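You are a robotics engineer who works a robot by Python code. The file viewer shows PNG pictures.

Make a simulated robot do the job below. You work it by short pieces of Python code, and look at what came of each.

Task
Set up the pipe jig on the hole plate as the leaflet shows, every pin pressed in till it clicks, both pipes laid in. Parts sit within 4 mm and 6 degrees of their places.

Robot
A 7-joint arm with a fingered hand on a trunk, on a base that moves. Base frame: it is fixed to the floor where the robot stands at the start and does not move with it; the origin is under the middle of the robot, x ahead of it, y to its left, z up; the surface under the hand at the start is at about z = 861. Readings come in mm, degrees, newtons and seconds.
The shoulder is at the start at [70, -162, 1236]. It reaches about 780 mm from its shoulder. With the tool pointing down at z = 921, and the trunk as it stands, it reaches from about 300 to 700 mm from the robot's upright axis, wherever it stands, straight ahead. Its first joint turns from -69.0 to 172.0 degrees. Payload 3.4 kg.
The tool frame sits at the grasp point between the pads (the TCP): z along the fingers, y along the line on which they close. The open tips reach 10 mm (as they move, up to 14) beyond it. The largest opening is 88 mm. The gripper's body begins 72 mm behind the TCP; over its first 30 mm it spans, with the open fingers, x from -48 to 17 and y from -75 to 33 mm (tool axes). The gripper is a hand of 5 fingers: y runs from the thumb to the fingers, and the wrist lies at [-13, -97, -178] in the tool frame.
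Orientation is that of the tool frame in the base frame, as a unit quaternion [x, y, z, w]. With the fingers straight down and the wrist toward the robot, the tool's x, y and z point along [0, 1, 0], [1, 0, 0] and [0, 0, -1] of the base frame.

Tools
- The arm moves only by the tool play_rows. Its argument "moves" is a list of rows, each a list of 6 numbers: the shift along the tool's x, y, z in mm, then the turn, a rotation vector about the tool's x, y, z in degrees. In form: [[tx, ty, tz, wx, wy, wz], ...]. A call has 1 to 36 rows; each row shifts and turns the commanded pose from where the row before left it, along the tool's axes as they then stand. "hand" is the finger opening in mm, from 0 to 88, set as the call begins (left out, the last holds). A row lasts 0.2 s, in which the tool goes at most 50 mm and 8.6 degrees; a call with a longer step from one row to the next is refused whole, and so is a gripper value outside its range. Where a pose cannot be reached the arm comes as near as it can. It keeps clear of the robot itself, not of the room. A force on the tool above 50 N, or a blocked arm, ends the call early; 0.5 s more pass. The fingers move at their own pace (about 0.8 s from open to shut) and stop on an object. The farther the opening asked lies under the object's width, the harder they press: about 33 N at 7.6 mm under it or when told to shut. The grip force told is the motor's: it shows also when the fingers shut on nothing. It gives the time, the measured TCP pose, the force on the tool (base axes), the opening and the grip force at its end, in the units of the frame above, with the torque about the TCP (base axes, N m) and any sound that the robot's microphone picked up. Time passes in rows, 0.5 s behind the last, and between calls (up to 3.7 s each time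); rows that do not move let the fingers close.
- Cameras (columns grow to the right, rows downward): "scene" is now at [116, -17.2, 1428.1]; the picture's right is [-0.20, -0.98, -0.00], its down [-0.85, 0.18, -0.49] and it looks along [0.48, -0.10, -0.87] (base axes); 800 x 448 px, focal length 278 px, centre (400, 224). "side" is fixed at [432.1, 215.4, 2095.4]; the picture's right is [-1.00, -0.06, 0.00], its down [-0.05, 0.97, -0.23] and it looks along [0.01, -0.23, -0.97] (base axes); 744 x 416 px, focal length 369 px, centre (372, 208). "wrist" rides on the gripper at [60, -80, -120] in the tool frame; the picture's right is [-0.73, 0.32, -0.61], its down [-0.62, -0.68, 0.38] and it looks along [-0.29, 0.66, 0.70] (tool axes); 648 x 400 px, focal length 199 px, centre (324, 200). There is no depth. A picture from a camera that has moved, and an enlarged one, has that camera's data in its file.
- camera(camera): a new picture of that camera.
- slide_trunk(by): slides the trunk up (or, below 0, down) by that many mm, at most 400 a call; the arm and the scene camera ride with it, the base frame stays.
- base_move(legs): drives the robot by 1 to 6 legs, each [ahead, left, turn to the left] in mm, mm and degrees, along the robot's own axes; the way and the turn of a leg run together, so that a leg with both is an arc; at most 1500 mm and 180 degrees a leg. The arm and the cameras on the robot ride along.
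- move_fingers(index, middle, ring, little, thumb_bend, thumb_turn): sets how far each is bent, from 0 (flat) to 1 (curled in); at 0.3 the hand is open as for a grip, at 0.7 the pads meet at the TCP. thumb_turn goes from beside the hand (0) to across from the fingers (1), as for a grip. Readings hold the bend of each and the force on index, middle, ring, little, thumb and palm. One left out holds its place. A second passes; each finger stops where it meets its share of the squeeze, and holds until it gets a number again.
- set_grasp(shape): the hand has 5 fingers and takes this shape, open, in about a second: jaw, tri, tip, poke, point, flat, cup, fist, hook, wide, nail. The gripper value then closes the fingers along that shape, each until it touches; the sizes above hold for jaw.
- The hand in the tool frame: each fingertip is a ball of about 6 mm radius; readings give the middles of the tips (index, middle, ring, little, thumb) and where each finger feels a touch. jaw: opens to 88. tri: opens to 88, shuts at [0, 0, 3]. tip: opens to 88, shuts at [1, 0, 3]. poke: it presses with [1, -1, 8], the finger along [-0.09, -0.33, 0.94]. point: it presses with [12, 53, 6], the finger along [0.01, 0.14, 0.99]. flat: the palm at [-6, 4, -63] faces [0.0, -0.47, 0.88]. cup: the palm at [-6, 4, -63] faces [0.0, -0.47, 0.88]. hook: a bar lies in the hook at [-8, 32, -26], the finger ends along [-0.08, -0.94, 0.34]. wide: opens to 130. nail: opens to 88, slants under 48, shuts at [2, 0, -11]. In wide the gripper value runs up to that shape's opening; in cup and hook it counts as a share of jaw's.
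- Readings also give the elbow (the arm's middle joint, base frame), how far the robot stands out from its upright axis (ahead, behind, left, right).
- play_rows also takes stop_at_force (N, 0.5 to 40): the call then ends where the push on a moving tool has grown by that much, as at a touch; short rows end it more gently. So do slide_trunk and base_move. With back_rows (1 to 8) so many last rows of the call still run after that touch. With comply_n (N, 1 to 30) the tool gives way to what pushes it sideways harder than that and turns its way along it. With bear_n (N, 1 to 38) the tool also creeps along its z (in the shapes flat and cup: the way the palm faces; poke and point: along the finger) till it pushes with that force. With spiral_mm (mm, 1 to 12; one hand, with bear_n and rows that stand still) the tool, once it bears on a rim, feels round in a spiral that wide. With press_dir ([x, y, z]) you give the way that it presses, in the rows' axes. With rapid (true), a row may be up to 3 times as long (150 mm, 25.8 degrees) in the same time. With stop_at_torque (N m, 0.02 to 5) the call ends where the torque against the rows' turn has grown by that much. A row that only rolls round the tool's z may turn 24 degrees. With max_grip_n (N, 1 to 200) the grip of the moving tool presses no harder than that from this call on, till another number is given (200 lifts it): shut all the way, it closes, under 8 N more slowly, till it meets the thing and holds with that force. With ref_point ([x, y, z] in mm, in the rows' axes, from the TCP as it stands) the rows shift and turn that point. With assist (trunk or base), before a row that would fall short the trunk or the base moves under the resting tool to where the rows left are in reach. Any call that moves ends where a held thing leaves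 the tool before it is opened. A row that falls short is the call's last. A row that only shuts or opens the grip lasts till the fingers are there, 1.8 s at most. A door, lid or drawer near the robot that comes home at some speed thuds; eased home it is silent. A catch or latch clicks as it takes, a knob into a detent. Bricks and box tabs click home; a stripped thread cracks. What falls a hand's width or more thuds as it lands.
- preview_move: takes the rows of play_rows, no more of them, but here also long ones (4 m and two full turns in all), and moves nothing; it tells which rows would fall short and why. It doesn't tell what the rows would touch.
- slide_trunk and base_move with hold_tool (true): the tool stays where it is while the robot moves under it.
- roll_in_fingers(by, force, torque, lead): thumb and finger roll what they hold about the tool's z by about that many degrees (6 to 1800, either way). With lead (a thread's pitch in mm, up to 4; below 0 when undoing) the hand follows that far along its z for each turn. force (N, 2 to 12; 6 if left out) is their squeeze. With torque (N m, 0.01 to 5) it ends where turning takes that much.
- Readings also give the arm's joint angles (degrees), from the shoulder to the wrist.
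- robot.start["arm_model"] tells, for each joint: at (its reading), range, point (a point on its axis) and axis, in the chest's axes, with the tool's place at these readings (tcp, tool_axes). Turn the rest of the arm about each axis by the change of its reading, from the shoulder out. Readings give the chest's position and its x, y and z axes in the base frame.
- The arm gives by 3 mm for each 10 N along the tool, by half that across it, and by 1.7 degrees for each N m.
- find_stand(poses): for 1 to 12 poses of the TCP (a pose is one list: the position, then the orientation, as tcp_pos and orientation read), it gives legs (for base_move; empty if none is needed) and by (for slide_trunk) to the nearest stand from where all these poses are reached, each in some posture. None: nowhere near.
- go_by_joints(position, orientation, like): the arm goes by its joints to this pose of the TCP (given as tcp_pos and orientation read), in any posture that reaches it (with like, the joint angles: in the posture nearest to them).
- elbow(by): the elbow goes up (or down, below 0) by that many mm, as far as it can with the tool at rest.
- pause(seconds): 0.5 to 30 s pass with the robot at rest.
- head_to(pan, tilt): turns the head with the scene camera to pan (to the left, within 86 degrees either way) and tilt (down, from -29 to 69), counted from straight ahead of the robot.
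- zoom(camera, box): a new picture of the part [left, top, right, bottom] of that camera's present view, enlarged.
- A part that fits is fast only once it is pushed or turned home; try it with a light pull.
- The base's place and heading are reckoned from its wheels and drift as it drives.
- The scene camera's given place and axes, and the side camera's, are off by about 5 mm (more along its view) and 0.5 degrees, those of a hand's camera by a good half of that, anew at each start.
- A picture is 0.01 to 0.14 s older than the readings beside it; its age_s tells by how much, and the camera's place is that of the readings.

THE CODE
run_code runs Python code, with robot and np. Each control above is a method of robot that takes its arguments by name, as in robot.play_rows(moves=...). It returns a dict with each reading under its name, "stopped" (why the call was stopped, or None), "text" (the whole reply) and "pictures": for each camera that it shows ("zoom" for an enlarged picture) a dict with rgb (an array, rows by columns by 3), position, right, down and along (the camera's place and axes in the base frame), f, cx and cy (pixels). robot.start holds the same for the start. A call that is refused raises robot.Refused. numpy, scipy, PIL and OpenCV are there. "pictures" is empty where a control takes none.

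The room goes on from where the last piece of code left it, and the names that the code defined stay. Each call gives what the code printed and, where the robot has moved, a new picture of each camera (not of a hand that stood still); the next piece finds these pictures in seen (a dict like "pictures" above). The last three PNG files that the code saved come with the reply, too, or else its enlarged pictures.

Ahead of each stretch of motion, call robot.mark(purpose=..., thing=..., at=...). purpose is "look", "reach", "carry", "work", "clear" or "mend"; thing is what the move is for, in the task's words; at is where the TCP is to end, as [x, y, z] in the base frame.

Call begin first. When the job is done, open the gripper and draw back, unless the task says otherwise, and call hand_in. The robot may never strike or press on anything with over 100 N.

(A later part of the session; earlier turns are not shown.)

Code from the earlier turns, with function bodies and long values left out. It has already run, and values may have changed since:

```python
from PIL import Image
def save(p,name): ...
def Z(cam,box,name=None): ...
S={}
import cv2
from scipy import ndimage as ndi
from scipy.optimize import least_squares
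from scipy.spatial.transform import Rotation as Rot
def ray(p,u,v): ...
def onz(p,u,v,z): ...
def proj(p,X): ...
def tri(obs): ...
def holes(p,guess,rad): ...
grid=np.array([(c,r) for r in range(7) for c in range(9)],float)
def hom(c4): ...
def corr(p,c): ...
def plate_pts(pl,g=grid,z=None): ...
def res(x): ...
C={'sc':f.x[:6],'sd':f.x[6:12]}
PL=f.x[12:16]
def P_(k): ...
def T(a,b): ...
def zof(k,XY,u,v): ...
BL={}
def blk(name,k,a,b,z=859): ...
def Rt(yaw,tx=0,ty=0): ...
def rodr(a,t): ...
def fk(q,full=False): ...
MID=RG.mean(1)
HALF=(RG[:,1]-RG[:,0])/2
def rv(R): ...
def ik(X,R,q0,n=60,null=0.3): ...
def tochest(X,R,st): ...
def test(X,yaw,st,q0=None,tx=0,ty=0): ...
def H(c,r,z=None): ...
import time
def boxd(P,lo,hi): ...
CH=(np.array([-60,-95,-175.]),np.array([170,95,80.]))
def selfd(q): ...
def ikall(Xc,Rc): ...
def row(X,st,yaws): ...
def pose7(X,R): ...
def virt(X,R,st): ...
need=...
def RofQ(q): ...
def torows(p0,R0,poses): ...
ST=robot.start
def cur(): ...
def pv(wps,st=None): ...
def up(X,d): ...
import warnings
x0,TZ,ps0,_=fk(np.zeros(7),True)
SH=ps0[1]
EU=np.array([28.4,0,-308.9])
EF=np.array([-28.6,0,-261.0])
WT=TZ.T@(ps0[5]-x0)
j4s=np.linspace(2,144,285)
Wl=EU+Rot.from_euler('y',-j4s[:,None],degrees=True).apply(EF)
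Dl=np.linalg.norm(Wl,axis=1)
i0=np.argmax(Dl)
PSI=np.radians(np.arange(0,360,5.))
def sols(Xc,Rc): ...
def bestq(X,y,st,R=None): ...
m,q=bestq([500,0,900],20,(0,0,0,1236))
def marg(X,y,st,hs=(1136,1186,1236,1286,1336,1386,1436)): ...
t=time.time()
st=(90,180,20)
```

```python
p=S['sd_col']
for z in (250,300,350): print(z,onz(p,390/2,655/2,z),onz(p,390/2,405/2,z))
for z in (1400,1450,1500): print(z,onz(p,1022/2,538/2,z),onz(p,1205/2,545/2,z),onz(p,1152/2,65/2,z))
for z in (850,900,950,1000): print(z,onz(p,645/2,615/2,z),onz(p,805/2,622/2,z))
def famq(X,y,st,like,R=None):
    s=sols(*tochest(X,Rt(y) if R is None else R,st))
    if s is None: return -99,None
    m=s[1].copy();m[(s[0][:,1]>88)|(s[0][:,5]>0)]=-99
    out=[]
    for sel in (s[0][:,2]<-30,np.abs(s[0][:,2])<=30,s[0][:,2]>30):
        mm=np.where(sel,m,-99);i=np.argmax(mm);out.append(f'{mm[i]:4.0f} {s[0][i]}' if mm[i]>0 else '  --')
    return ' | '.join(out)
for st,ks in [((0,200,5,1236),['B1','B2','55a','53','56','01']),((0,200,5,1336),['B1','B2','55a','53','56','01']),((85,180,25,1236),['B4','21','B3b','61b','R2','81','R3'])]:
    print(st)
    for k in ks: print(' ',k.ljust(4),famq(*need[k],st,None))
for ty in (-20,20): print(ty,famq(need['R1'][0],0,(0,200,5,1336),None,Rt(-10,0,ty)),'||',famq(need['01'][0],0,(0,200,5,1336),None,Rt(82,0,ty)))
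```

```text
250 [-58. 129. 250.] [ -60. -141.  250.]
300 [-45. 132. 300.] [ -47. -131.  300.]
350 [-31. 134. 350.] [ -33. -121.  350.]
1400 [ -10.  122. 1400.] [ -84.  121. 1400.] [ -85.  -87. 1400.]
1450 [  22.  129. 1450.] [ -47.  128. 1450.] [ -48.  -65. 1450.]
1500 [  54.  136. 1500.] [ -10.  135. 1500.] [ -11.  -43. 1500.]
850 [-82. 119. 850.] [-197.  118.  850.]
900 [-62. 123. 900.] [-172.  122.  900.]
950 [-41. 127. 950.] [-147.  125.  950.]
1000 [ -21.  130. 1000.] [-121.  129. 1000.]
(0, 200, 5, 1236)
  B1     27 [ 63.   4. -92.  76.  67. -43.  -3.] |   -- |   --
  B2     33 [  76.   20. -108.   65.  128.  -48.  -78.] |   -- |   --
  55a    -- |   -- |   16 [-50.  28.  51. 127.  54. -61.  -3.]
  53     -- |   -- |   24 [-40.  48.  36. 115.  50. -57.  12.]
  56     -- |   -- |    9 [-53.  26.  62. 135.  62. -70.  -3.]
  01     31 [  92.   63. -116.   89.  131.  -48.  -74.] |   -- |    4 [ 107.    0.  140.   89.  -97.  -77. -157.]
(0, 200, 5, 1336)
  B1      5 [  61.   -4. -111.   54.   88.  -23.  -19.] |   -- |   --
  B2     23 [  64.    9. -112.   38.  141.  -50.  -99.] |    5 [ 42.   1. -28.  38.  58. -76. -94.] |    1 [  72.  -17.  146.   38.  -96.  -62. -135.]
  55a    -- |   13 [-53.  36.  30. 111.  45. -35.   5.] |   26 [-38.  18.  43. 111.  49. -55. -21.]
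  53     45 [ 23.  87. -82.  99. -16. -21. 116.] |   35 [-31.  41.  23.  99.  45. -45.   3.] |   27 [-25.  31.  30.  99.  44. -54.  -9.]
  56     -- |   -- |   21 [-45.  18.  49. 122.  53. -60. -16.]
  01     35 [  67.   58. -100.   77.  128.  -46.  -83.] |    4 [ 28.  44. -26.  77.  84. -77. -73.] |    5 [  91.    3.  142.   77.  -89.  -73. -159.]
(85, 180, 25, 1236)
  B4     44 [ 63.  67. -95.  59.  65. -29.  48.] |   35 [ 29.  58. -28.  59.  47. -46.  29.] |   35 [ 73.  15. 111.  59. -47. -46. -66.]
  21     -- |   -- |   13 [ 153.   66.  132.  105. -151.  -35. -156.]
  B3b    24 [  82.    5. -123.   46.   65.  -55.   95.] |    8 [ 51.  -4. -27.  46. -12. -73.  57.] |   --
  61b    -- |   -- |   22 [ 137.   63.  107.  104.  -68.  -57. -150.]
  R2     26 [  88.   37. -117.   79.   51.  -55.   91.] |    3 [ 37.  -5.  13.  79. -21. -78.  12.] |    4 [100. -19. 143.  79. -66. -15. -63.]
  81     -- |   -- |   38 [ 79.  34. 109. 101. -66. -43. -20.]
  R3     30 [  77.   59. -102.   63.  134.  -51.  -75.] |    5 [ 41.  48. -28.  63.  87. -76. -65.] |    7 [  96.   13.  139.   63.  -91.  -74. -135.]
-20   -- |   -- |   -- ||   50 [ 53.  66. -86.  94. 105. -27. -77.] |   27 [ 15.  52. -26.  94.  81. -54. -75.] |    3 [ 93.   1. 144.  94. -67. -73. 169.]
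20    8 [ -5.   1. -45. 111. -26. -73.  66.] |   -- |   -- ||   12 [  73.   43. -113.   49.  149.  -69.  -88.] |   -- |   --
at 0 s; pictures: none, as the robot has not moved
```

```python
from scipy.spatial import ConvexHull
np.set_printoptions(precision=2,suppress=True,linewidth=170)
def box(x0,x1,y0,y1,z0,z1): return np.array([[x,y,z] for x in (x0,x1) for y in (y0,y1) for z in (z0,z1)],float)
def seg(a,b,n=None):
    a=np.array(a,float);b=np.array(b,float);L=np.linalg.norm(b-a);n=n or max(2,int(L/2.0))
    s=(np.arange(n)+0.5)/n;s=(1.2+s*(L-2.4))/L if L>5 else s
    return a+s[:,None]*(b-a),np.tile((b-a)/L,(n,1))
def circ(c,r,n=28):
    t=np.arange(n)*2*np.pi/n;return np.array(c)+r*np.c_[np.cos(t),np.sin(t),0*t],np.c_[-np.sin(t),np.cos(t),0*t]
def poly(V,ns,close=True): return [seg(V[i],V[(i+1)%len(V)],ns) for i in range(len(V)-(not close))]
def mk(E,solids):
    return dict(P=np.vstack([e[0] for e in E]),T=np.vstack([e[1] for e in E]),H=[ConvexHull(s).equations for s in solids])
def blue(d):
    L,W,t,v,h,n,fl,r=d;E=[]
    for z in (0,t):
        E+=[seg((-L,-W,z),(-L,W,z),12),seg((L,-W,z),(L,W,z),12)]
    for y in (-W,W):
        E+=[seg((-L,y,0),(L,y,0),50)]
        for s in (-1,1):
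            E+=[seg((s*L,y,t),(s*v,y,t),16),seg((s*L,y,0),(s*L,y,t),4),seg((s*v,y,t),(s*v,y,h),12),seg((s*(v-fl),y,h),(0,y,n),12)]
    for s in (-1,1): E+=[seg((s*v,-W,h),(s*v,W,h),12),seg((s*(v-fl),-W,h),(s*(v-fl),W,h),12),seg((s*v,-W,t),(s*v,W,t),10),circ((s*50,0,t),r)]
    E+=[seg((0,-W,n),(0,W,n),10)]
    return mk(E,[box(-L,L,-W,W,0,t)]+[np.array([[s*x,y,z] for x,z in ((0,1),(v,1),(v,h),(v-fl,h),(0,n)) for y in (-W,W)]) for s in (-1,1)])
def red(d):
    L,yb,yf,t,v,h,wt,r,gh,gt=d;E=[]  # wall face at +y = yf
    for z in (0,t): E+=[seg((-L,yb,z),(-L,yf,z),16),seg((L,yb,z),(L,yf,z),16),seg((-L,yb,z),(L,yb,z),50)]
    E+=[seg((-L,yf,0),(L,yf,0),50)]
    for s in (-1,1):
        E+=[seg((s*L,yf,t),(s*v,yf,t),16),circ((s*50,0,t),r),seg((s*v,yf,h),(s*v,yf-wt,h),3),seg((s*gt,yb,t),(s*gt,yf-wt,gh),20)]
        for y in (yb,yf): E+=[seg((s*L,y,0),(s*L,y,t),4)]
        for y in (yf,yf-wt): E+=[seg((s*v,y,t),(s*v,y,h),25)]
    for y in (yf,yf-wt): E+=[seg((-v,y,h),(v,y,h),22)]
    return mk(E,[box(-L,L,yb,yf,0,t),box(-v,v,yf-wt,yf,1,h),np.array([[x,y,z] for x in (-gt,gt) for y,z in ((yb,t),(yf-wt,t),(yf-wt,gh))])])
def plate(r):  # frame: x = far (minus row), y = left (minus column), origin hole (0,0), z up
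    E=[circ((-50*g[1],-50*g[0],0),r,20) for g in grid];return mk(E,[])
def M4(X,R):
    M=np.eye(4);M[:3,:3]=R;M[:3,3]=X;return M
def Rz(a): return rodr([0,0,1],np.radians(a))
def app(M,P): return np.asarray(P)@M[:3,:3].T+M[:3,3]
def inv(M): return np.linalg.inv(M)
def blocked(Hs,P,o):
    bad=np.zeros(len(P),bool);D=o-P
    for Eq in Hs:
        a=P@Eq[:,:3].T+Eq[:,3]+0.12;b=D@Eq[:,:3].T
        with np.errstate(all='ignore'): t=-a/b
        lo=np.where(b<0,t,0).max(1).clip(0);hi=np.where(b>0,t,1).min(1)
        bad|=(lo<hi)&~((np.abs(b)<1e-9)&(a>0)).any(1)
    return bad
def cmask(rgb,kind):
    r,g,b=[rgb[...,i].astype(float)+1 for i in range(3)]
    if kind=='B': return (b>1.25*g)&(b>1.7*r)&(b>35)
    if kind=='R': return (r>1.9*g)&(r>1.9*b)&(r>45)
    if kind=='Y': return (r>2.2*b)&(g>1.7*b)&(r>70)
    if kind=='P': return (np.maximum(np.maximum(r,g),b)<1.45*np.minimum(np.minimum(r,g),b))&(g>55)
    return np.ones(r.shape,bool)
def prep(p):
    if 'lg' not in p: p['lg']=ndi.gaussian_filter(np.sqrt(p['rgb'].astype(float))*16,(0.9,0.9,0))
    return p['lg']
def samp(im,uv): return np.stack([ndi.map_coordinates(im[...,c],[uv[...,1]-0.5,uv[...,0]-0.5],order=1,mode='nearest') for c in range(3)],-1)
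def search(p,mod,M,kind,Rr,occ=()):
    im=prep(p);P=app(M,mod['P']);Tn=mod['T']@M[:3,:3].T
    o=np.array(p['position']);ok=~blocked(mod['H'],mod['P'],app(inv(M),o))
    for m2,M2 in occ: ok&=~blocked(m2['H'],app(inv(M2),P),app(inv(M2),o))
    ok&=(P-o)@p['along']>20
    uv=proj(p,P);t=proj(p,P+0.1*Tn)-uv;t/=np.linalg.norm(t,axis=1)[:,None]+1e-9;n=np.c_[-t[:,1],t[:,0]]
    h,w=im.shape[:2];ok&=(uv[:,0]>4)&(uv[:,0]<w-4)&(uv[:,1]>4)&(uv[:,1]<h-4)
    idx=np.nonzero(ok)[0];uv=uv[idx];n=n[idx];t=t[idx]
    if len(idx)==0: return idx,uv,n
    s=np.arange(-Rr-1,Rr+1.01,0.5)
    L=sum(samp(im,uv[:,None]+s[None,:,None]*n[:,None]+k*t[:,None]) for k in (-1,0,1))/3
    G=np.linalg.norm(L[:,2:]-L[:,:-2],axis=2);ss=s[1:-1]
    pk=np.zeros_like(G,bool);pk[:,1:-1]=(G[:,1:-1]>=G[:,2:])&(G[:,1:-1]>=G[:,:-2])
    sc=np.where(pk,G,0)*np.exp(-(ss/Rr)**2*0.7);j=np.argmax(sc,1).clip(1,len(ss)-2);i=np.arange(len(j))
    a,b,c=G[i,j-1],G[i,j],G[i,j+1];off=ss[j]+0.5*np.clip(0.5*(a-c)/(a-2*b+c-1e-9),-.5,.5)
    e=uv+off[:,None]*n
    good=(sc[i,j]>0)&(b>5)
    good&=cmask(samp(p['rgb'].astype(float),e+3*n),kind)|cmask(samp(p['rgb'].astype(float),e-3*n),kind)
    return idx[good],e[good],n[good]
def upd(M,x): return M4(M[:3,3]+x[:3],Rot.from_rotvec(np.radians(x[3:6])).as_matrix()@M[:3,:3])
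def fit(ps,mod,M,kind,sig=(50,50,50,20,20,20),Rs=(14,8,5,3,2),occ=()):
    M0=M.copy();x=np.zeros(6);sig=np.array(sig,float)
    for Rr in Rs:
        ob=[search(p,mod,upd(M0,x),kind,Rr,occ) for p in ps]
        def res(x):
            Mx=upd(M0,x);r=np.concatenate([((proj(p,app(Mx,mod['P'][i]))-e)*n).sum(1) for p,(i,e,n) in zip(ps,ob) if len(i)]+[np.zeros(0)])
            return r
        c=max(Rr/4,0.7)
        def rob(x):
            r=res(x);return np.r_[np.sign(r)*c*np.sqrt(np.log1p((r/c)**2)),x/sig*3]
        x=least_squares(rob,x,x_scale=np.minimum(sig,1),max_nfev=25).x
    r=res(x);return upd(M0,x),dict(n=len(r),inl=int((np.abs(r)<1).sum()),med=round(float(np.median(np.abs(r))),2) if len(r) else None,ob=ob)
def draw(p,items,name,sc=1):
    im=cv2.resize(p['rgb'],None,fx=sc,fy=sc,interpolation=cv2.INTER_CUBIC).copy()
    for mod,M,col in items:
        ok=~blocked(mod['H'],mod['P'],app(inv(M),p['position']));P=app(M,mod['P'][ok]);P=P[(P-p['position'])@p['along']>10]
        for u,v in proj(p,P)*sc:
            if 0<=u<im.shape[1] and 0<=v<im.shape[0]: im[max(int(v-0.5),0):int(v-0.5)+2,max(int(u-0.5),0):int(u-0.5)+2]=col
    Image.fromarray(im).save(name)
def desc(M):
    e=Rot.from_matrix(M[:3,:3]).as_euler('ZYX',degrees=True);return np.r_[M[:3,3],e]
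def zoomat(cam,X,half=None,cur=None):
    p=cur or robot.camera(camera=cam)['pictures'][cam];h,w=p['rgb'].shape[:2]
    uv=proj(p,X);lo=uv.min(0);hi=uv.max(0);c=(lo+hi)/2
    k=max((hi[0]-lo[0]+8)/w,(hi[1]-lo[1]+8)/h,1/6);k=min(k,1)
    c=np.clip(c,[w*k/2,h*k/2],[w-w*k/2,h-h*k/2])
    return Z(cam,[int(round(v)) for v in (c[0]-w*k/2,c[1]-h*k/2,c[0]+w*k/2,c[1]+h*k/2)])
DB=np.array([68,15,12,28,44,20,4,8.2]);DR=np.array([68,-14,30,12,28,77,8,8.2,72,3])
BB=box(-70,70,-16,32,0,78)
OB={};PICS={}
for k,(c,a) in BL.items():
    if k=='R3': a=a
    M=M4([c[0],c[1],847],Rz(a));mod=blue(DB) if k[0]=='B' else red(DR)
    ps=[corr(zoomat(cam,app(M,BB)),C[t]) for cam,t in (('scene','sc'),('side','sd'))];PICS[k]=ps
    OB[k],inf=fit(ps,mod,M,k[0],sig=(9,9,9,.05,.05,5),Rs=(6,4,3,2));print(k,desc(OB[k]),inf['n'],inf['inl'],inf['med'])
draw(PICS['B1'][0],[(blue(DB),OB['B1'],(255,255,0)),(red(DR),OB['R1'],(0,255,0))],'a.png');draw(PICS['R3'][0],[(red(DR),OB['R3'],(0,255,0))],'b.png')
```

```text
B1 [437.11 419.63 846.33  -8.89  -0.    -0.  ] 551 471 0.37
B2 [504.25 249.01 846.48  16.56   0.     0.  ] 541 496 0.38
B3 [717.78 390.49 846.28  -6.98   0.     0.  ] 681 621 0.34
B4 [773.53 -94.62 846.45  81.45  -0.    -0.  ] 644 599 0.26
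R1 [377.31 310.88 847.28  80.12   0.     0.01] 744 539 0.65
R2 [762.84 239.66 846.61  88.63  -0.     0.01] 686 504 0.61
R3 [703.82  78.39 846.48  -7.1    0.01  -0.01] 754 574 0.65
at 0 s; pictures: a.png, b.png
```

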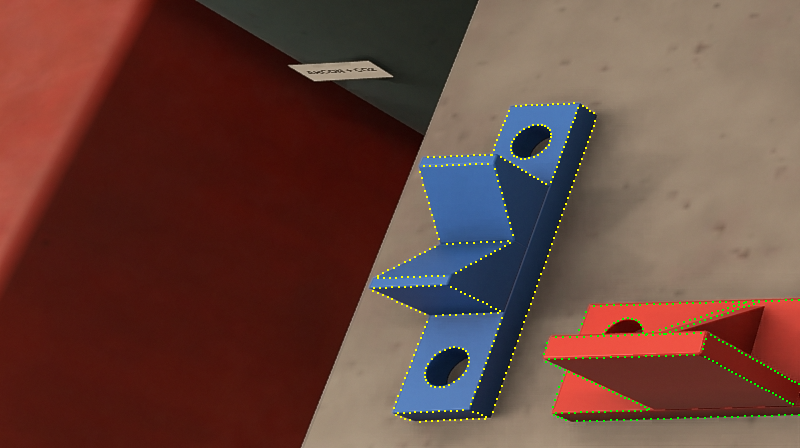

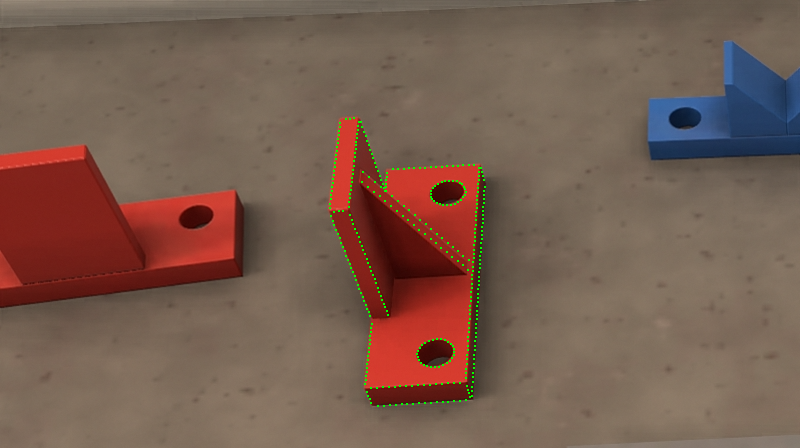

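```python
def red(d):
    L,yb,yf,t,v,h,wt,r,gh,gt,gy=d;E=[]
    for z in (0,t): E+=[seg((-L,yb,z),(-L,yf,z),16),seg((L,yb,z),(L,yf,z),16),seg((-L,yb,z),(L,yb,z),50)]
    E+=[seg((-L,yf,0),(L,yf,0),50)]
    for s in (-1,1):
        E+=[seg((s*L,yf,t),(s*v,yf,t),16),circ((s*50,0,t),r),seg((s*v,yf,h),(s*v,yf-wt,h),3),seg((s*gt,gy,t),(s*gt,yf-wt,gh),20),seg((s*gt,gy,t),(s*gt,yf-wt,t),10)]
        for y in (yb,yf): E+=[seg((s*L,y,0),(s*L,y,t),4)]
        for y in (yf,yf-wt): E+=[seg((s*v,y,t),(s*v,y,h),25)]
    for y in (yf,yf-wt): E+=[seg((-v,y,h),(v,y,h),22)]
    return mk(E,[box(-L,L,yb,yf,0,t),box(-v,v,yf-wt,yf,1,h),np.array([[x,y,z] for x in (-gt,gt) for y,z in ((gy,t),(yf-wt,t),(yf-wt,gh))])])
DR=np.array([68,-15,29,12,28,78,8,8.2,70,3,-12.])
def fitdims(fn,d,ks,kind):
    for Rr in (4,3,2,2):
        mod=fn(d);ob={k:[search(p,mod,OB[k],kind,Rr) for p in PICS[k]] for k in ks};n=len(d)
        def res(x):
            m=fn(d+x[:n]);r=[]
            for j,k in enumerate(ks):
                y=x[n+4*j:n+4*j+4];Mx=upd(OB[k],np.r_[y[:3],0,0,y[3]])
                r+=[((proj(p,app(Mx,m['P'][i]))-e)*nn).sum(1) for p,(i,e,nn) in zip(PICS[k],ob[k])]
            r=np.concatenate(r);return np.r_[np.sign(r)*0.7*np.sqrt(np.log1p((r/0.7)**2)),x*0.2]
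        x=least_squares(res,np.zeros(n+4*len(ks)),max_nfev=15).x;d=d+x[:n]
        for j,k in enumerate(ks): y=x[n+4*j:n+4*j+4];OB[k]=upd(OB[k],np.r_[y[:3],0,0,y[3]])
    return d
DB=fitdims(blue,DB,['B1','B2','B3','B4'],'B');DR=fitdims(red,DR,['R1','R2','R3'],'R');print(DB,DR)
for k in OB: print(k,desc(OB[k]))
MP=M4(PL[:3],Rz(PL[3]))
for r in (7.6,7.8,8,8.2,8.4):
    M,inf=fit([P_('sc_plate'),P_('sd_plate')],plate(r),MP,'P',Rs=(2,2));print(r,desc(M),inf['n'],inf['inl'],inf['med'])
draw(PICS['R3'][0],[(red(DR),OB['R3'],(0,255,0))],'b.png')
```

```text
[67.95 14.95 11.94 27.96 43.84 19.9   3.89  7.88] [ 67.96 -15.04  29.88  11.81  27.42  77.56   8.58   7.92  70.26   3.92 -11.88]
B1 [437.14 419.6  846.41  -8.89  -0.    -0.  ]
B2 [504.22 248.98 846.66  16.58   0.     0.  ]
B3 [717.8  390.45 846.36  -6.99   0.     0.  ]
B4 [773.49 -94.61 846.59  81.45  -0.    -0.  ]
R1 [377.14 310.84 847.31  80.13   0.     0.01]
R2 [762.61 239.78 846.52  88.56  -0.     0.01]
R3 [703.83  78.89 846.7   -6.99   0.01  -0.01]
7.6 [543.25   9.76 881.09  -8.01   0.     0.  ] 2520 2520 0.08
7.8 [543.27   9.75 881.02  -8.01   0.01   0.  ] 2520 2520 0.25
8 [543.29   9.72 880.85  -8.01   0.03   0.01] 2520 2519 0.43
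8.2 [543.31   9.59 880.36  -7.99   0.02   0.01] 2520 2296 0.58
8.4 [543.32   9.29 880.13  -7.97  -0.07   0.1 ] 2517 1740 0.76
at 0 s; pictures: b.png
```

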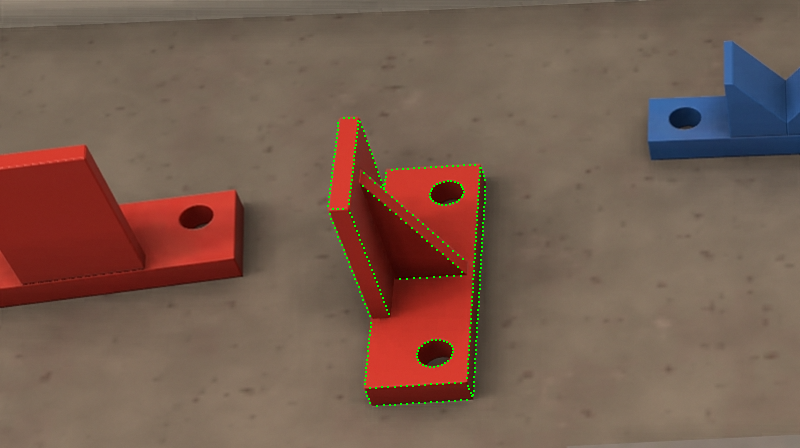

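```python
DB=np.array([68,15,12,28,44,20,4,8.]);DR=np.array([68,-15,30,12,27.5,78,8.3,8,70.3,4,-12.])
MB=blue(DB);MR=red(DR);MPL=plate(7.55)
for k in OB: OB[k]=M4([*OB[k][:2,3],846.8],Rz(desc(OB[k])[3]))
LOG=[]
def rep(r,keys=('tcp_pos','force','grip_width','finger_force','joint angles')):
    global ST
    ST=r;LOG.append({k:v for k,v in r.items() if k!='pictures'})
    R=RofQ(r['orientation']);yaw=np.degrees(np.arctan2(R[1,1],R[0,1]))
    ex={k:v for k,v in r.items() if k not in robot.start and k!='pictures'}
    print(f"t={r['time']} stop={r['stopped']} yaw={yaw:.1f} z={R[:,2].round(3).tolist()}",*[f'{k}={r[k]}' for k in keys if k in r],ex if ex else '')
    return r
def leg(to,frm=None):
    x,y,h=frm or ST['robot x, y, heading'];dh=to[2]-h;d=Rz(-(h+dh/2))@np.array([to[0]-x,to[1]-y,0])
    a=np.radians(dh)/2;k=a/np.sin(a) if abs(a)>1e-6 else 1
    return [float(d[0]*k),float(d[1]*k),float(dh)]
robot.mark(purpose='reach',thing='blue V block',at=[435,420,863])
r=rep(robot.set_grasp(shape='tri'),('fingertips','bend','grip_width'))
r=rep(robot.base_move(legs=[leg((0,200,5))]),('tcp_pos','robot x, y, heading','chest position','chest axes'))
```

```text
t=0.9 stop=None yaw=0.2 z=[-0.001, 0.001, -1.0] fingertips=[[6.9, 49.1, 1.9], [-7.3, 51.0, 2.7], [-20.6, -7.3, -43.3], [-31.6, -7.7, -46.0], [0.1, -49.5, 1.3]] bend=[0.31, 0.3, 0.92, 0.92, 0.3, 0.97] grip_width=86.2 
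t=2.9 stop=None yaw=4.5 z=[0.0, 0.0, -1.0] tcp_pos=[381.9, -189.6, 1157.4] robot x, y, heading=[3.7, 204.5, 4.6] chest position=[1.2, 201.1, 1235.9] chest axes=[[0.997, 0.0776, 0.0003], [-0.0776, 0.997, 0.0017], [-0.0001, -0.0017, 1.0]]
at 3 s; pictures: scene, wrist, side
```

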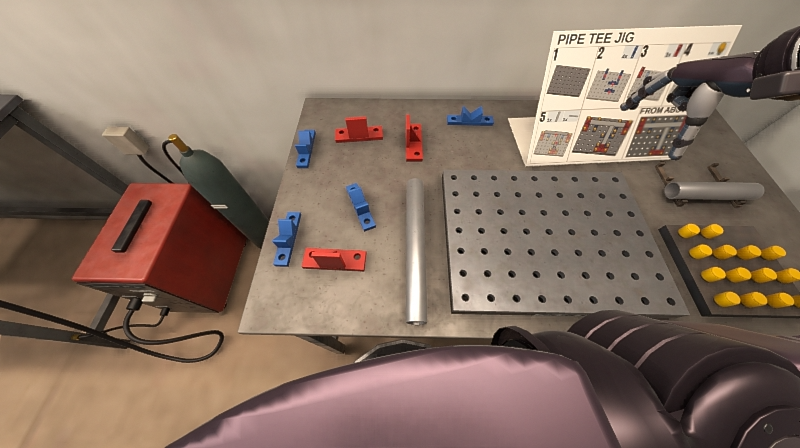

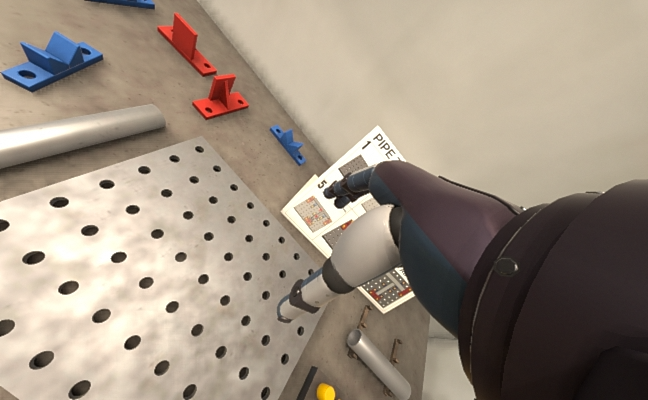

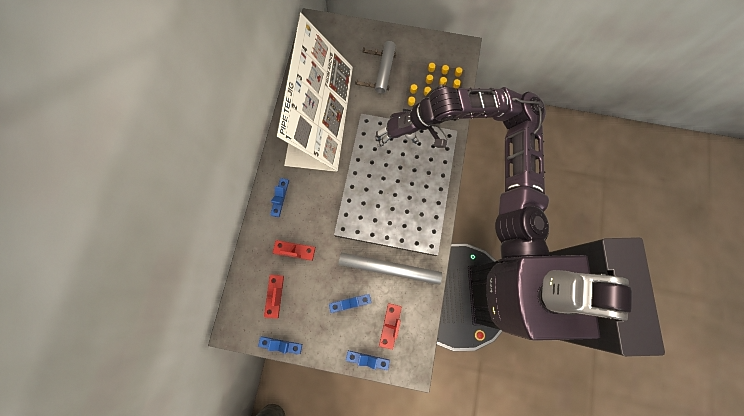

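```python
S['sc_h']=Z('scene',[610,50,800,165],'a.png');S['sd_h']=Z('side',[355,90,479,159],'b.png');S['wr_h']=Z('wrist',[270,145,450,255],'c.png')
```

```text
at 3 s; pictures: a.png, b.png, c.png
```

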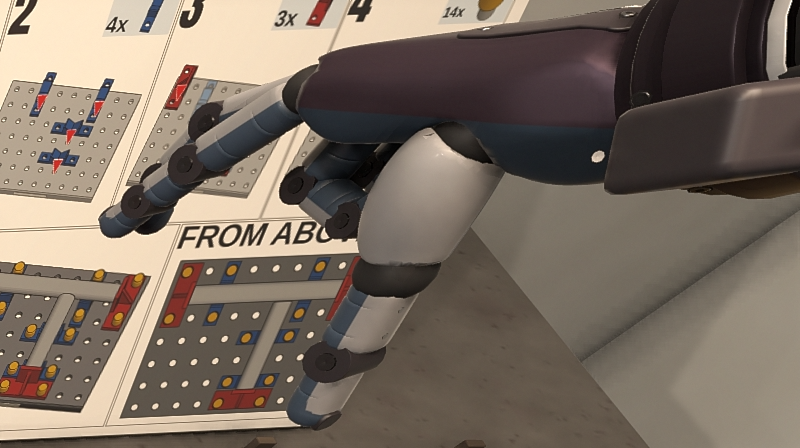

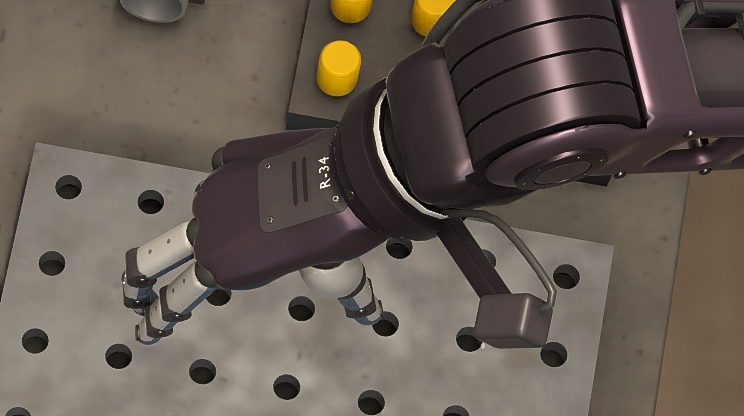

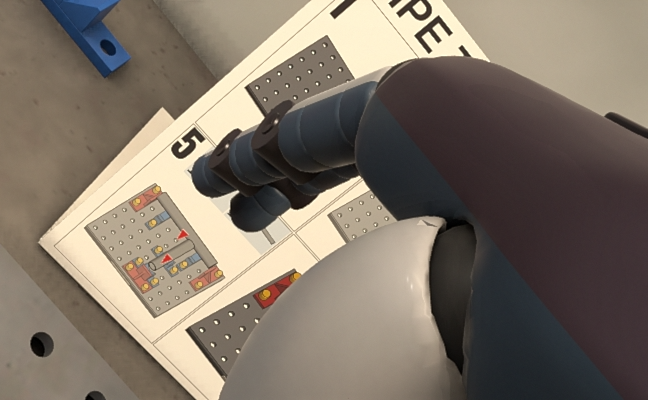

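```python
def MT(r=None):
    r=r or ST;return M4(r['tcp_pos'],RofQ(r['orientation']))
def onplane(p,u,v,M,ax,val):
    o,d=ray(p,u,v);Mi=inv(M);o=app(Mi,o);d=Mi[:3,:3]@d;return o+d*(val-o[ax])/d[ax]
p=P_('sc_h')
for n,u,v,x in [('idx tip',113,223,7),('idx DIP',135,203,16),('idx PIP',183,163,18),('idx MCP',297,93,12),('ring PIP',293,186,-14),('ring DIP',341,221,-13),('th tip',305,411,0),('th IP',324,362,9),('th MCP',395,277,3),('th base',450,150,8),('th bulge l',362,220,5),('th bulge r',462,230,5)]:
    print(n,onplane(p,u,v,MT(),0,x))
print(proj(p,app(MT(),np.array(ST['fingertips']))))
def platepts(M,m=25): return app(M,box(-300-m,m,-400-m,m,0,0))
def fitplate_scene(M,Rs=(12,8,5,3,2)):
    p=corr(zoomat('scene',platepts(M)),C['sc']);M2,inf=fit([p],MPL,M,'P',sig=(20,20,5,.5,.5,3),Rs=Rs);print('plate',desc(M2),inf['n'],inf['inl'],inf['med']);return M2,p
MP0=M4(PL[:3],Rz(PL[3]));MP0[2,3]=881.0
MP,p=fitplate_scene(MP0);draw(p,[(MPL,MP,(0,255,0))],'a.png')
REL={k:inv(MP0)@OB[k] for k in OB}
for k in ('B1','B2'):
    M=MP@REL[k];p=corr(zoomat('scene',app(M,BB)),C['sc']);M2,inf=fit([p],MB,M,'B',sig=(9,9,.3,.05,.05,5));print(k,desc(M),desc(M2),inf['n'],inf['inl'],inf['med'])
pw=Z('wrist',[0,110,400,400]);Mw,inf=fit([pw],MPL,MP,'P',Rs=(14,10,6,3,2));print(desc(Mw),inf['n'],inf['inl'],inf['med']);draw(pw,[(MPL,Mw,(0,255,0))],'b.png')
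CAL=[(MT(),pw,Mw,inf['ob'][0],0)]
print(app(inv(MT()),pw['position']),MT()[:3,:3].T@np.stack([pw['right'],pw['down'],pw['along']],1))
```

```text
idx tip [ 7.   51.81  5.85]
idx DIP [ 16.    43.56 -10.37]
idx PIP [ 18.    37.44 -31.05]
idx MCP [ 12.    26.05 -62.54]
ring PIP [-14.    20.54 -29.35]
ring DIP [-13.    -1.29 -31.96]
th tip [  0.   -48.26   5.79]
th IP [  9.   -43.94 -14.21]
th MCP [  3.   -35.43 -40.1 ]
th base [  8.   -20.48 -73.54]
th bulge l [  5.   -15.75 -46.06]
th bulge r [  5.   -39.08 -60.25]
[[124.68 218.68]
 [153.64 212.27]
 [412.11 189.62]
 [458.77 170.53]
 [318.62 404.29]]
plate [543.23  10.06 881.01  -8.22   0.03   0.01] 1260 1260 0.13
B1 [438.6  420.29 846.98  -9.09   0.03   0.01] [438.19 420.11 846.92  -9.03   0.03   0.01] 355 334 0.23
B2 [505.06 249.43 846.9   16.37   0.02   0.02] [504.75 249.33 846.86  16.22   0.02   0.02] 312 272 0.25
[538.56  13.05 883.29  -8.31  -0.03   0.17] 1006 989 0.24
[  59.73  -80.23 -118.5 ] [[-0.73 -0.62 -0.29]
 [ 0.32 -0.68  0.66]
 [-0.61  0.38  0.7 ]]
at 3 s; pictures: a.png, b.png
```

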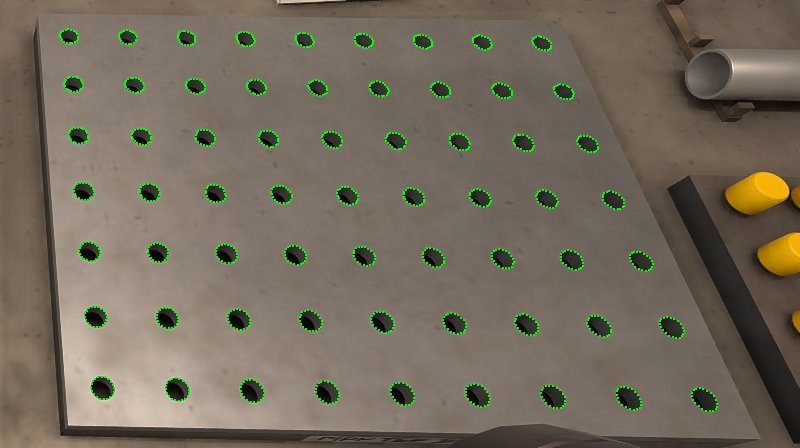

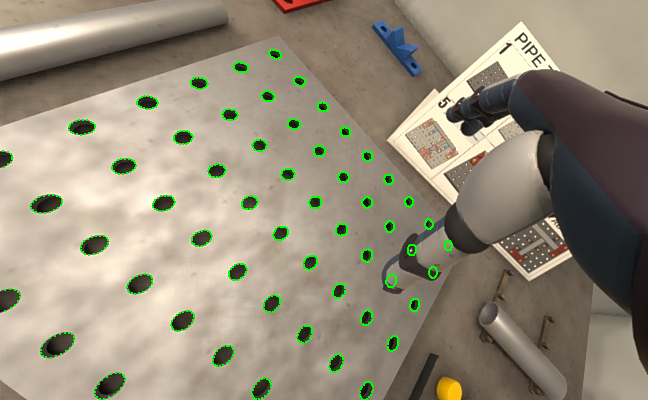

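```python
def chest():
    A=np.array(ST['chest axes']).T;return M4(ST['chest position'],A)
def stand():
    c=chest();return (c[0,3],c[1,3],np.degrees(np.arctan2(c[1,0],c[0,0])),c[2,3])
def jpath(q1,q0=None,n=9):
    q0=np.array(q0 if q0 is not None else ST['joint angles'])
    for s in np.linspace(0,1,n):
        q=q0+s*(np.array(q1)-q0);x,r,ps,_=fk(q,True);print(app(chest(),x).round(0),(chest()[:3,:3]@r[:,2]).round(2),'elbow',app(chest(),ps[3]).round(0),'self',round(selfd(q)))
def grasp_a(M,yaw_near,xo=-12.,h=21.):
    a=desc(M)[3]+90;a=yaw_near+((a-yaw_near+90)%180-90);R=Rt(a)
    return M[:3,3]-R[:,0]*xo+[0,0,h],a
OB['B1']=MP@REL['B1'];G,gy=grasp_a(OB['B1'],81);print(G,gy)
print(famq(up(G,70),gy,stand(),None));print(famq(G,gy,stand(),None))
print(pv([([430,0,1080],30),([440,250,1010],60),(up(G,70),gy),(G,gy)])['text'])
jpath([63,15,-92,85,67,-50,-3])
```

```text
[426.75 422.18 867.98] 80.90723506288738
  29 [ 71.61   6.04 -90.11  86.81  68.27 -50.12   6.13] |   -- |   --
  27 [ 63.59   4.29 -92.09  78.71  64.58 -44.28   0.42] |   -- |   --
would fall short: row 2, 3, 4 (row 2: joint 1, 2 at its end (1 is at the shoulder); short by 23.0 mm and 2.0 degrees; another posture of the arm reaches the last pose; with assist the robot looks for a place from which the rows are in reach)
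fingertips at the last pose, as now bent (base frame): [[428.0, 472.0, 866.0], [442.0, 471.0, 865.0], [447.0, 413.0, 914.0], [457.0, 411.0, 920.0], [420.0, 373.0, 867.0]]
[ 381. -188. 1158.] [ 0. -0. -1.] elbow [  58. -260. 1214.] self 194
[ 376. -206. 1087.] [-0.04  0.15 -0.99] elbow [  42. -251. 1166.] self 188
[ 385. -181. 1005.] [-0.08  0.32 -0.94] elbow [  48. -233. 1110.] self 178
[ 408. -108.  933.] [-0.14  0.46 -0.88] elbow [  77. -204. 1056.] self 163
[436.   2. 887.] [-0.23  0.53 -0.82] elbow [ 126. -167. 1017.] self 145
[451. 128. 870.] [-0.32  0.5  -0.8 ] elbow [ 189. -123. 1000.] self 124
[446. 240. 869.] [-0.36  0.36 -0.86] elbow [ 254.  -75. 1009.] self 101
[431. 313. 862.] [-0.28  0.14 -0.95] elbow [ 314.  -28. 1042.] self 81
[437. 333. 847.] [-0.04 -0.13 -0.99] elbow [ 359.   17. 1096.] self 69
at 3 s; pictures: scene, wrist, side
```

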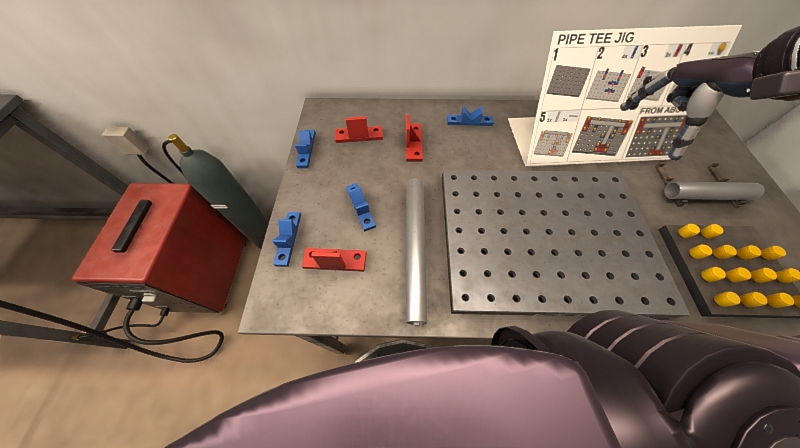

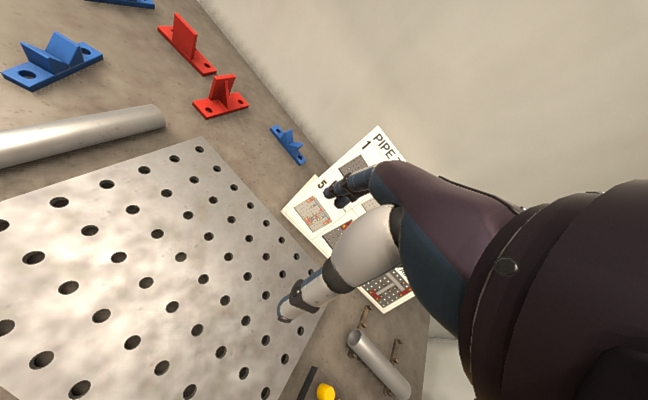

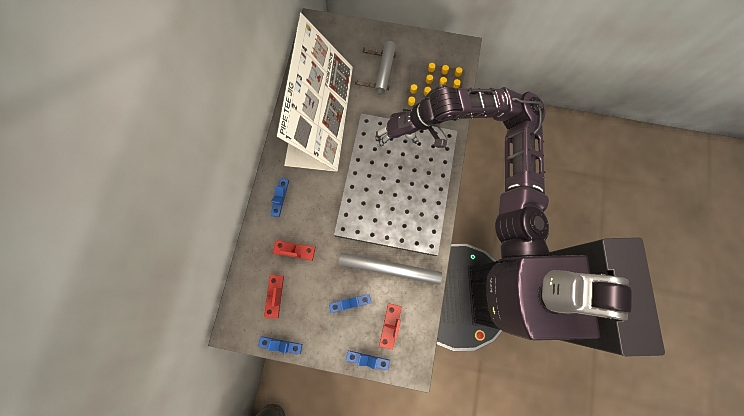

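```python
def short(r): return r['text'].split('\n')[0][:210]
for w in ([([400,-150,1020],10),([440,150,990],50)],[([480,-150,1080],0),([500,150,1030],40)],[([480,-130,1000],0),([500,150,990],40)],[([420,-100,1100],60),([440,150,1030],80)]):
    print(short(pv(w+[(up(G,90),gy),(G,gy)])))
s=sols(*tochest(up(G,100),Rt(gy),stand()));sel=(s[1]>10)&(s[0][:,5]<0)
print(np.c_[s[0][sel],s[1][sel]].round(0))
for X,y in (([470,100,1080],40),([450,200,1060],60)):
    s=sols(*tochest(X,Rt(y),stand()));sel=(s[1]>10)&(s[0][:,5]<0);print(X);print(np.c_[s[0][sel],s[1][sel]].round(0))
    jpath(s[0][sel][np.argmin(np.abs(s[0][sel][:,0]-50))],n=7)
```

```text
would fall short: row 3, 4 (row 3: joint 1, 2 at its end (1 is at the shoulder); short by 220.0 mm and 25.0 degrees; another posture of the arm reaches the last pose; with assist the robot looks for a place fro
would fall short: row 3, 4 (row 3: joint 1, 2 at its end (1 is at the shoulder); short by 227.0 mm and 31.0 degrees; another posture of the arm reaches the last pose; with assist the robot looks for a place fro
would fall short: row 3, 4 (row 3: joint 1, 2 at its end (1 is at the shoulder); short by 247.0 mm and 35.0 degrees; another posture of the arm reaches the last pose; with assist the robot looks for a place fro
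would fall short: row 3, 4 (row 3: joint 1, 2 at its end (1 is at the shoulder); short by 208.0 mm and 1.0 degrees; another posture of the arm reaches the last pose; with assist the robot looks for a place from
[[ 110.   -8. -136.   89.  119.   -8.    0.   11.]
 [ 108.   -6. -132.   89.  108.  -12.    9.   15.]
 [ 105.   -4. -129.   89.  100.  -15.   13.   18.]
 [ 103.   -2. -125.   89.   95.  -19.   15.   21.]
 [ 100.   -0. -121.   89.   92.  -23.   15.   23.]
 [  97.    1. -118.   89.   88.  -26.   15.   24.]
 [  94.    3. -114.   89.   85.  -30.   15.   26.]
 [  91.    4. -110.   89.   83.  -34.   14.   27.]
 [  88.    5. -106.   89.   80.  -38.   13.   28.]
 [  85.    6. -102.   89.   78.  -41.   12.   29.]
 [  82.    6.  -97.   89.   75.  -45.   11.   29.]
 [  78.    6.  -93.   89.   73.  -49.    9.   29.]
 [  75.    6.  -89.   89.   71.  -52.    8.   29.]
 [  72.    6.  -85.   89.   68.  -56.    6.   25.]
 [  69.    6.  -81.   89.   66.  -59.    4.   22.]
 [  66.    5.  -77.   89.   64.  -63.    3.   18.]
 [  62.    4.  -72.   89.   61.  -66.    1.   15.]
 [  59.    3.  -68.   89.   59.  -69.   -1.   12.]]
[470, 100, 1080]
[[ 128.   55. -133.  124.   80.  -38.   37.   14.]
 [ 122.   58. -125.  124.   79.  -43.   35.   20.]
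 [ 115.   60. -116.  124.   78.  -47.   34.   20.]
 [ 107.   61. -107.  124.   77.  -52.   33.   20.]
 [  99.   62.  -96.  124.   76.  -56.   31.   20.]
 [  90.   62.  -86.  124.   75.  -61.   30.   20.]
 [  82.   62.  -75.  124.   74.  -65.   29.   16.]
 [  74.   60.  -65.  124.   73.  -70.   27.   11.]
 [ -40.  134.   29.  124.   81.  -24.   41.   13.]
 [ -44.  131.   35.  124.   81.  -29.   39.   16.]
 [ -48.  128.   41.  124.   80.  -33.   38.   18.]
 [ -52.  125.   47.  124.   80.  -38.   37.   14.]]
[ 381. -188. 1158.] [ 0. -0. -1.] elbow [  58. -260. 1214.] self 194
[ 394. -164. 1119.] [-0.01  0.11 -0.99] elbow [  70. -256. 1177.] self 193
[ 417. -117. 1089.] [-0.02  0.21 -0.98] elbow [  99. -248. 1145.] self 189
[ 441.  -53. 1075.] [-0.04  0.26 -0.97] elbow [ 143. -236. 1127.] self 185
[ 459.   14. 1073.] [-0.05  0.24 -0.97] elbow [ 193. -222. 1129.] self 180
[ 467.   70. 1077.] [-0.05  0.15 -0.99] elbow [ 240. -207. 1154.] self 174
[ 470.  100. 1080.] [-0.  0. -1.] elbow [ 275. -193. 1199.] self 164
[450, 200, 1060]
[[ 123.   37. -133.  121.   84.  -25.   29.   14.]
 [ 119.   40. -127.  121.   83.  -30.   28.   20.]
 [ 115.   42. -121.  121.   82.  -34.   27.   23.]
 [ 110.   44. -115.  121.   81.  -39.   26.   23.]
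 [ 105.   45. -108.  121.   80.  -43.   25.   23.]
 [  99.   46. -101.  121.   79.  -48.   24.   23.]
 [  94.   47.  -94.  121.   78.  -52.   23.   23.]
 [  88.   47.  -87.  121.   77.  -57.   22.   23.]
 [  82.   47.  -80.  121.   76.  -61.   20.   20.]
 [  76.   46.  -73.  121.   74.  -66.   19.   15.]
 [  71.   44.  -66.  121.   73.  -70.   17.   11.]]
[ 381. -188. 1158.] [ 0. -0. -1.] elbow [  58. -260. 1214.] self 194
[ 386. -172. 1107.] [-0.01  0.13 -0.99] elbow [  60. -253. 1167.] self 190
[ 409. -119. 1064.] [-0.04  0.26 -0.96] elbow [  88. -239. 1119.] self 184
[ 438.  -34. 1044.] [-0.07  0.35 -0.94] elbow [ 141. -217. 1087.] self 174
[ 458.   64. 1047.] [-0.11  0.34 -0.94] elbow [ 209. -190. 1082.] self 163
[ 457.  150. 1057.] [-0.1   0.22 -0.97] elbow [ 276. -160. 1110.] self 150
[ 450.  200. 1060.] [-0.  0. -1.] elbow [ 329. -130. 1170.] self 139
at 3 s; pictures: scene, wrist, side
```

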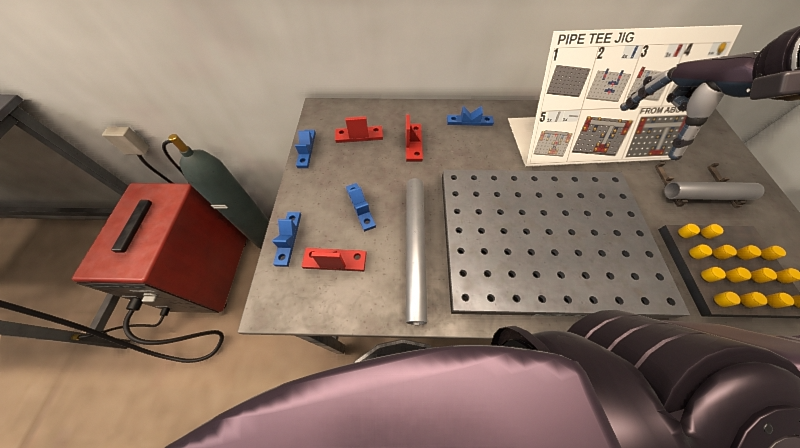

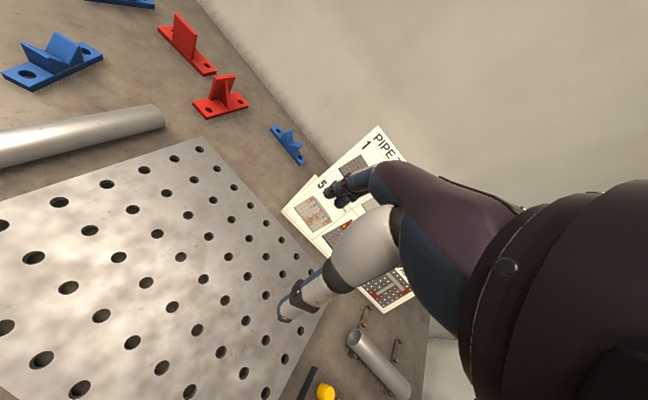

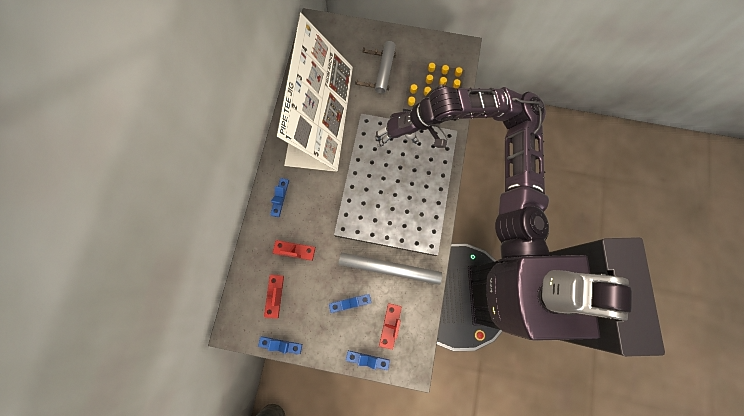

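```python
CMD=None
def start_pose():
    p,R=cur()
    return p,R
def path(wps,vmax=44.,wmax=7.8,acc=14.,blend=45.,v0=8.,v1=6.,start=None):
    p0,R0=start or start_pose()
    P=[p0]+[np.array(w[0],float) for w in wps];Rs=[R0]+[Rt(w[1]) if np.isscalar(w[1]) else w[1] for w in wps]
    # rotation vectors from the first pose, unwrapped about the vertical
    def par(R,prev):
        a=np.degrees(np.arctan2(R[1,1],R[0,1]));a=prev+(a-prev+180)%360-180
        return np.r_[a,Rot.from_matrix(Rt(a).T@R).as_rotvec(degrees=True)]
    W=[];prev=0.
    for R in Rs: W.append(par(R,prev));prev=W[-1][0]
    K=np.c_[np.array(P),np.array(W)];pts=[K[0]]
    for i in range(1,len(K)-1):
        a=np.linalg.norm(K[i,:3]-K[i-1,:3]);b=np.linalg.norm(K[i+1,:3]-K[i,:3]);bl=wps[i-1][2] if len(wps[i-1])>2 else blend
        A=K[i]+(K[i-1]-K[i])*min(0.5,bl/max(a,1e-6));B=K[i]+(K[i+1]-K[i])*min(0.5,bl/max(b,1e-6))
        pts+=[(1-s)**2*A+2*s*(1-s)*K[i]+s*s*B for s in np.linspace(0,1,12)]
    pts=np.array(pts+[K[-1]]);d=np.diff(pts,axis=0)
    L=np.r_[0,np.cumsum(np.maximum(np.linalg.norm(d[:,:3],axis=1),np.linalg.norm(d[:,3:],axis=1)*vmax/wmax)+1e-9)]
    for n in range(1,80):
        i=np.arange(n);v=np.minimum(np.minimum(v0+acc*i,v1+acc*0.7*i[::-1]),vmax)
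        if v.sum()>=L[-1]: break
    s=np.cumsum(v)*L[-1]/v.sum()
    Q=np.stack([np.interp(s,L,pts[:,j]) for j in range(7)],1)
    return [(q[:3],Rt(q[3])@Rot.from_rotvec(q[4:],degrees=True).as_matrix()) for q in Q]
def go(wps,hand=None,check=True,pk={},hold=0,**kw):
    poses=path(wps,**pk);rows=torows(*start_pose(),poses)+[[0.]*6]*hold
    assert len(rows)<=36,len(rows)
    if check:
        t=robot.preview_move(moves=rows)['text']
        if not t.startswith('every row'): print('NOT RUN:',t[:300]);return None
    if hand is not None: kw['hand']=float(hand)
    r=rep(robot.play_rows(moves=rows,**kw));print('   rows',len(rows),'err',(np.array(r['tcp_pos'])-poses[-1][0]).round(1),Rot.from_matrix(RofQ(r['orientation'])@poses[-1][1].T).as_rotvec(degrees=True).round(2))
    return r
def gj(X,y,like):
    R=Rt(y) if np.isscalar(y) else y;q=pose7(X,R)
    r=rep(robot.go_by_joints(position=q[:3],orientation=q[3:],like=[float(v) for v in like]));print('   err',(np.array(r['tcp_pos'])-X).round(1));return r
r=gj(np.array([450,200,1060.]),60,[85,47,-84,121,76,-59,21])
pw=robot.camera(camera='wrist')['pictures']['wrist'];RAW=[(MT(),pw,0)];save(pw,'a.png')
r=go([(up(G,90)+[0,-25,0],gy),(up(G,50),gy)],hand=56)
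```

```text
t=8.2 stop=None yaw=60.0 z=[0.001, 0.004, -1.0] tcp_pos=[450.1, 200.4, 1059.8] force=[0.7, 0.3, -0.1] grip_width=86.2 finger_force=0.1 joint angles=[86.5, 46.8, -85.1, 121.3, 75.7, -58.4, 22.3] 
   err [ 0.1  0.4 -0.2]
t=11.3 stop=None yaw=80.8 z=[-0.002, -0.006, -1.0] tcp_pos=[425.2, 422.2, 917.7] force=[-0.2, -0.8, -0.2] grip_width=55.9 finger_force=0.2 joint angles=[71.9, 5.7, -94.0, 85.9, 67.9, -46.6, 7.5] {"joints allow a turn about the tool's z of": [100.0, -70.0]}
   rows 10 err [-1.5  0.  -0.3] [-0.33  0.14 -0.08]
at 11 s; pictures: scene, wrist, side, a.png
```

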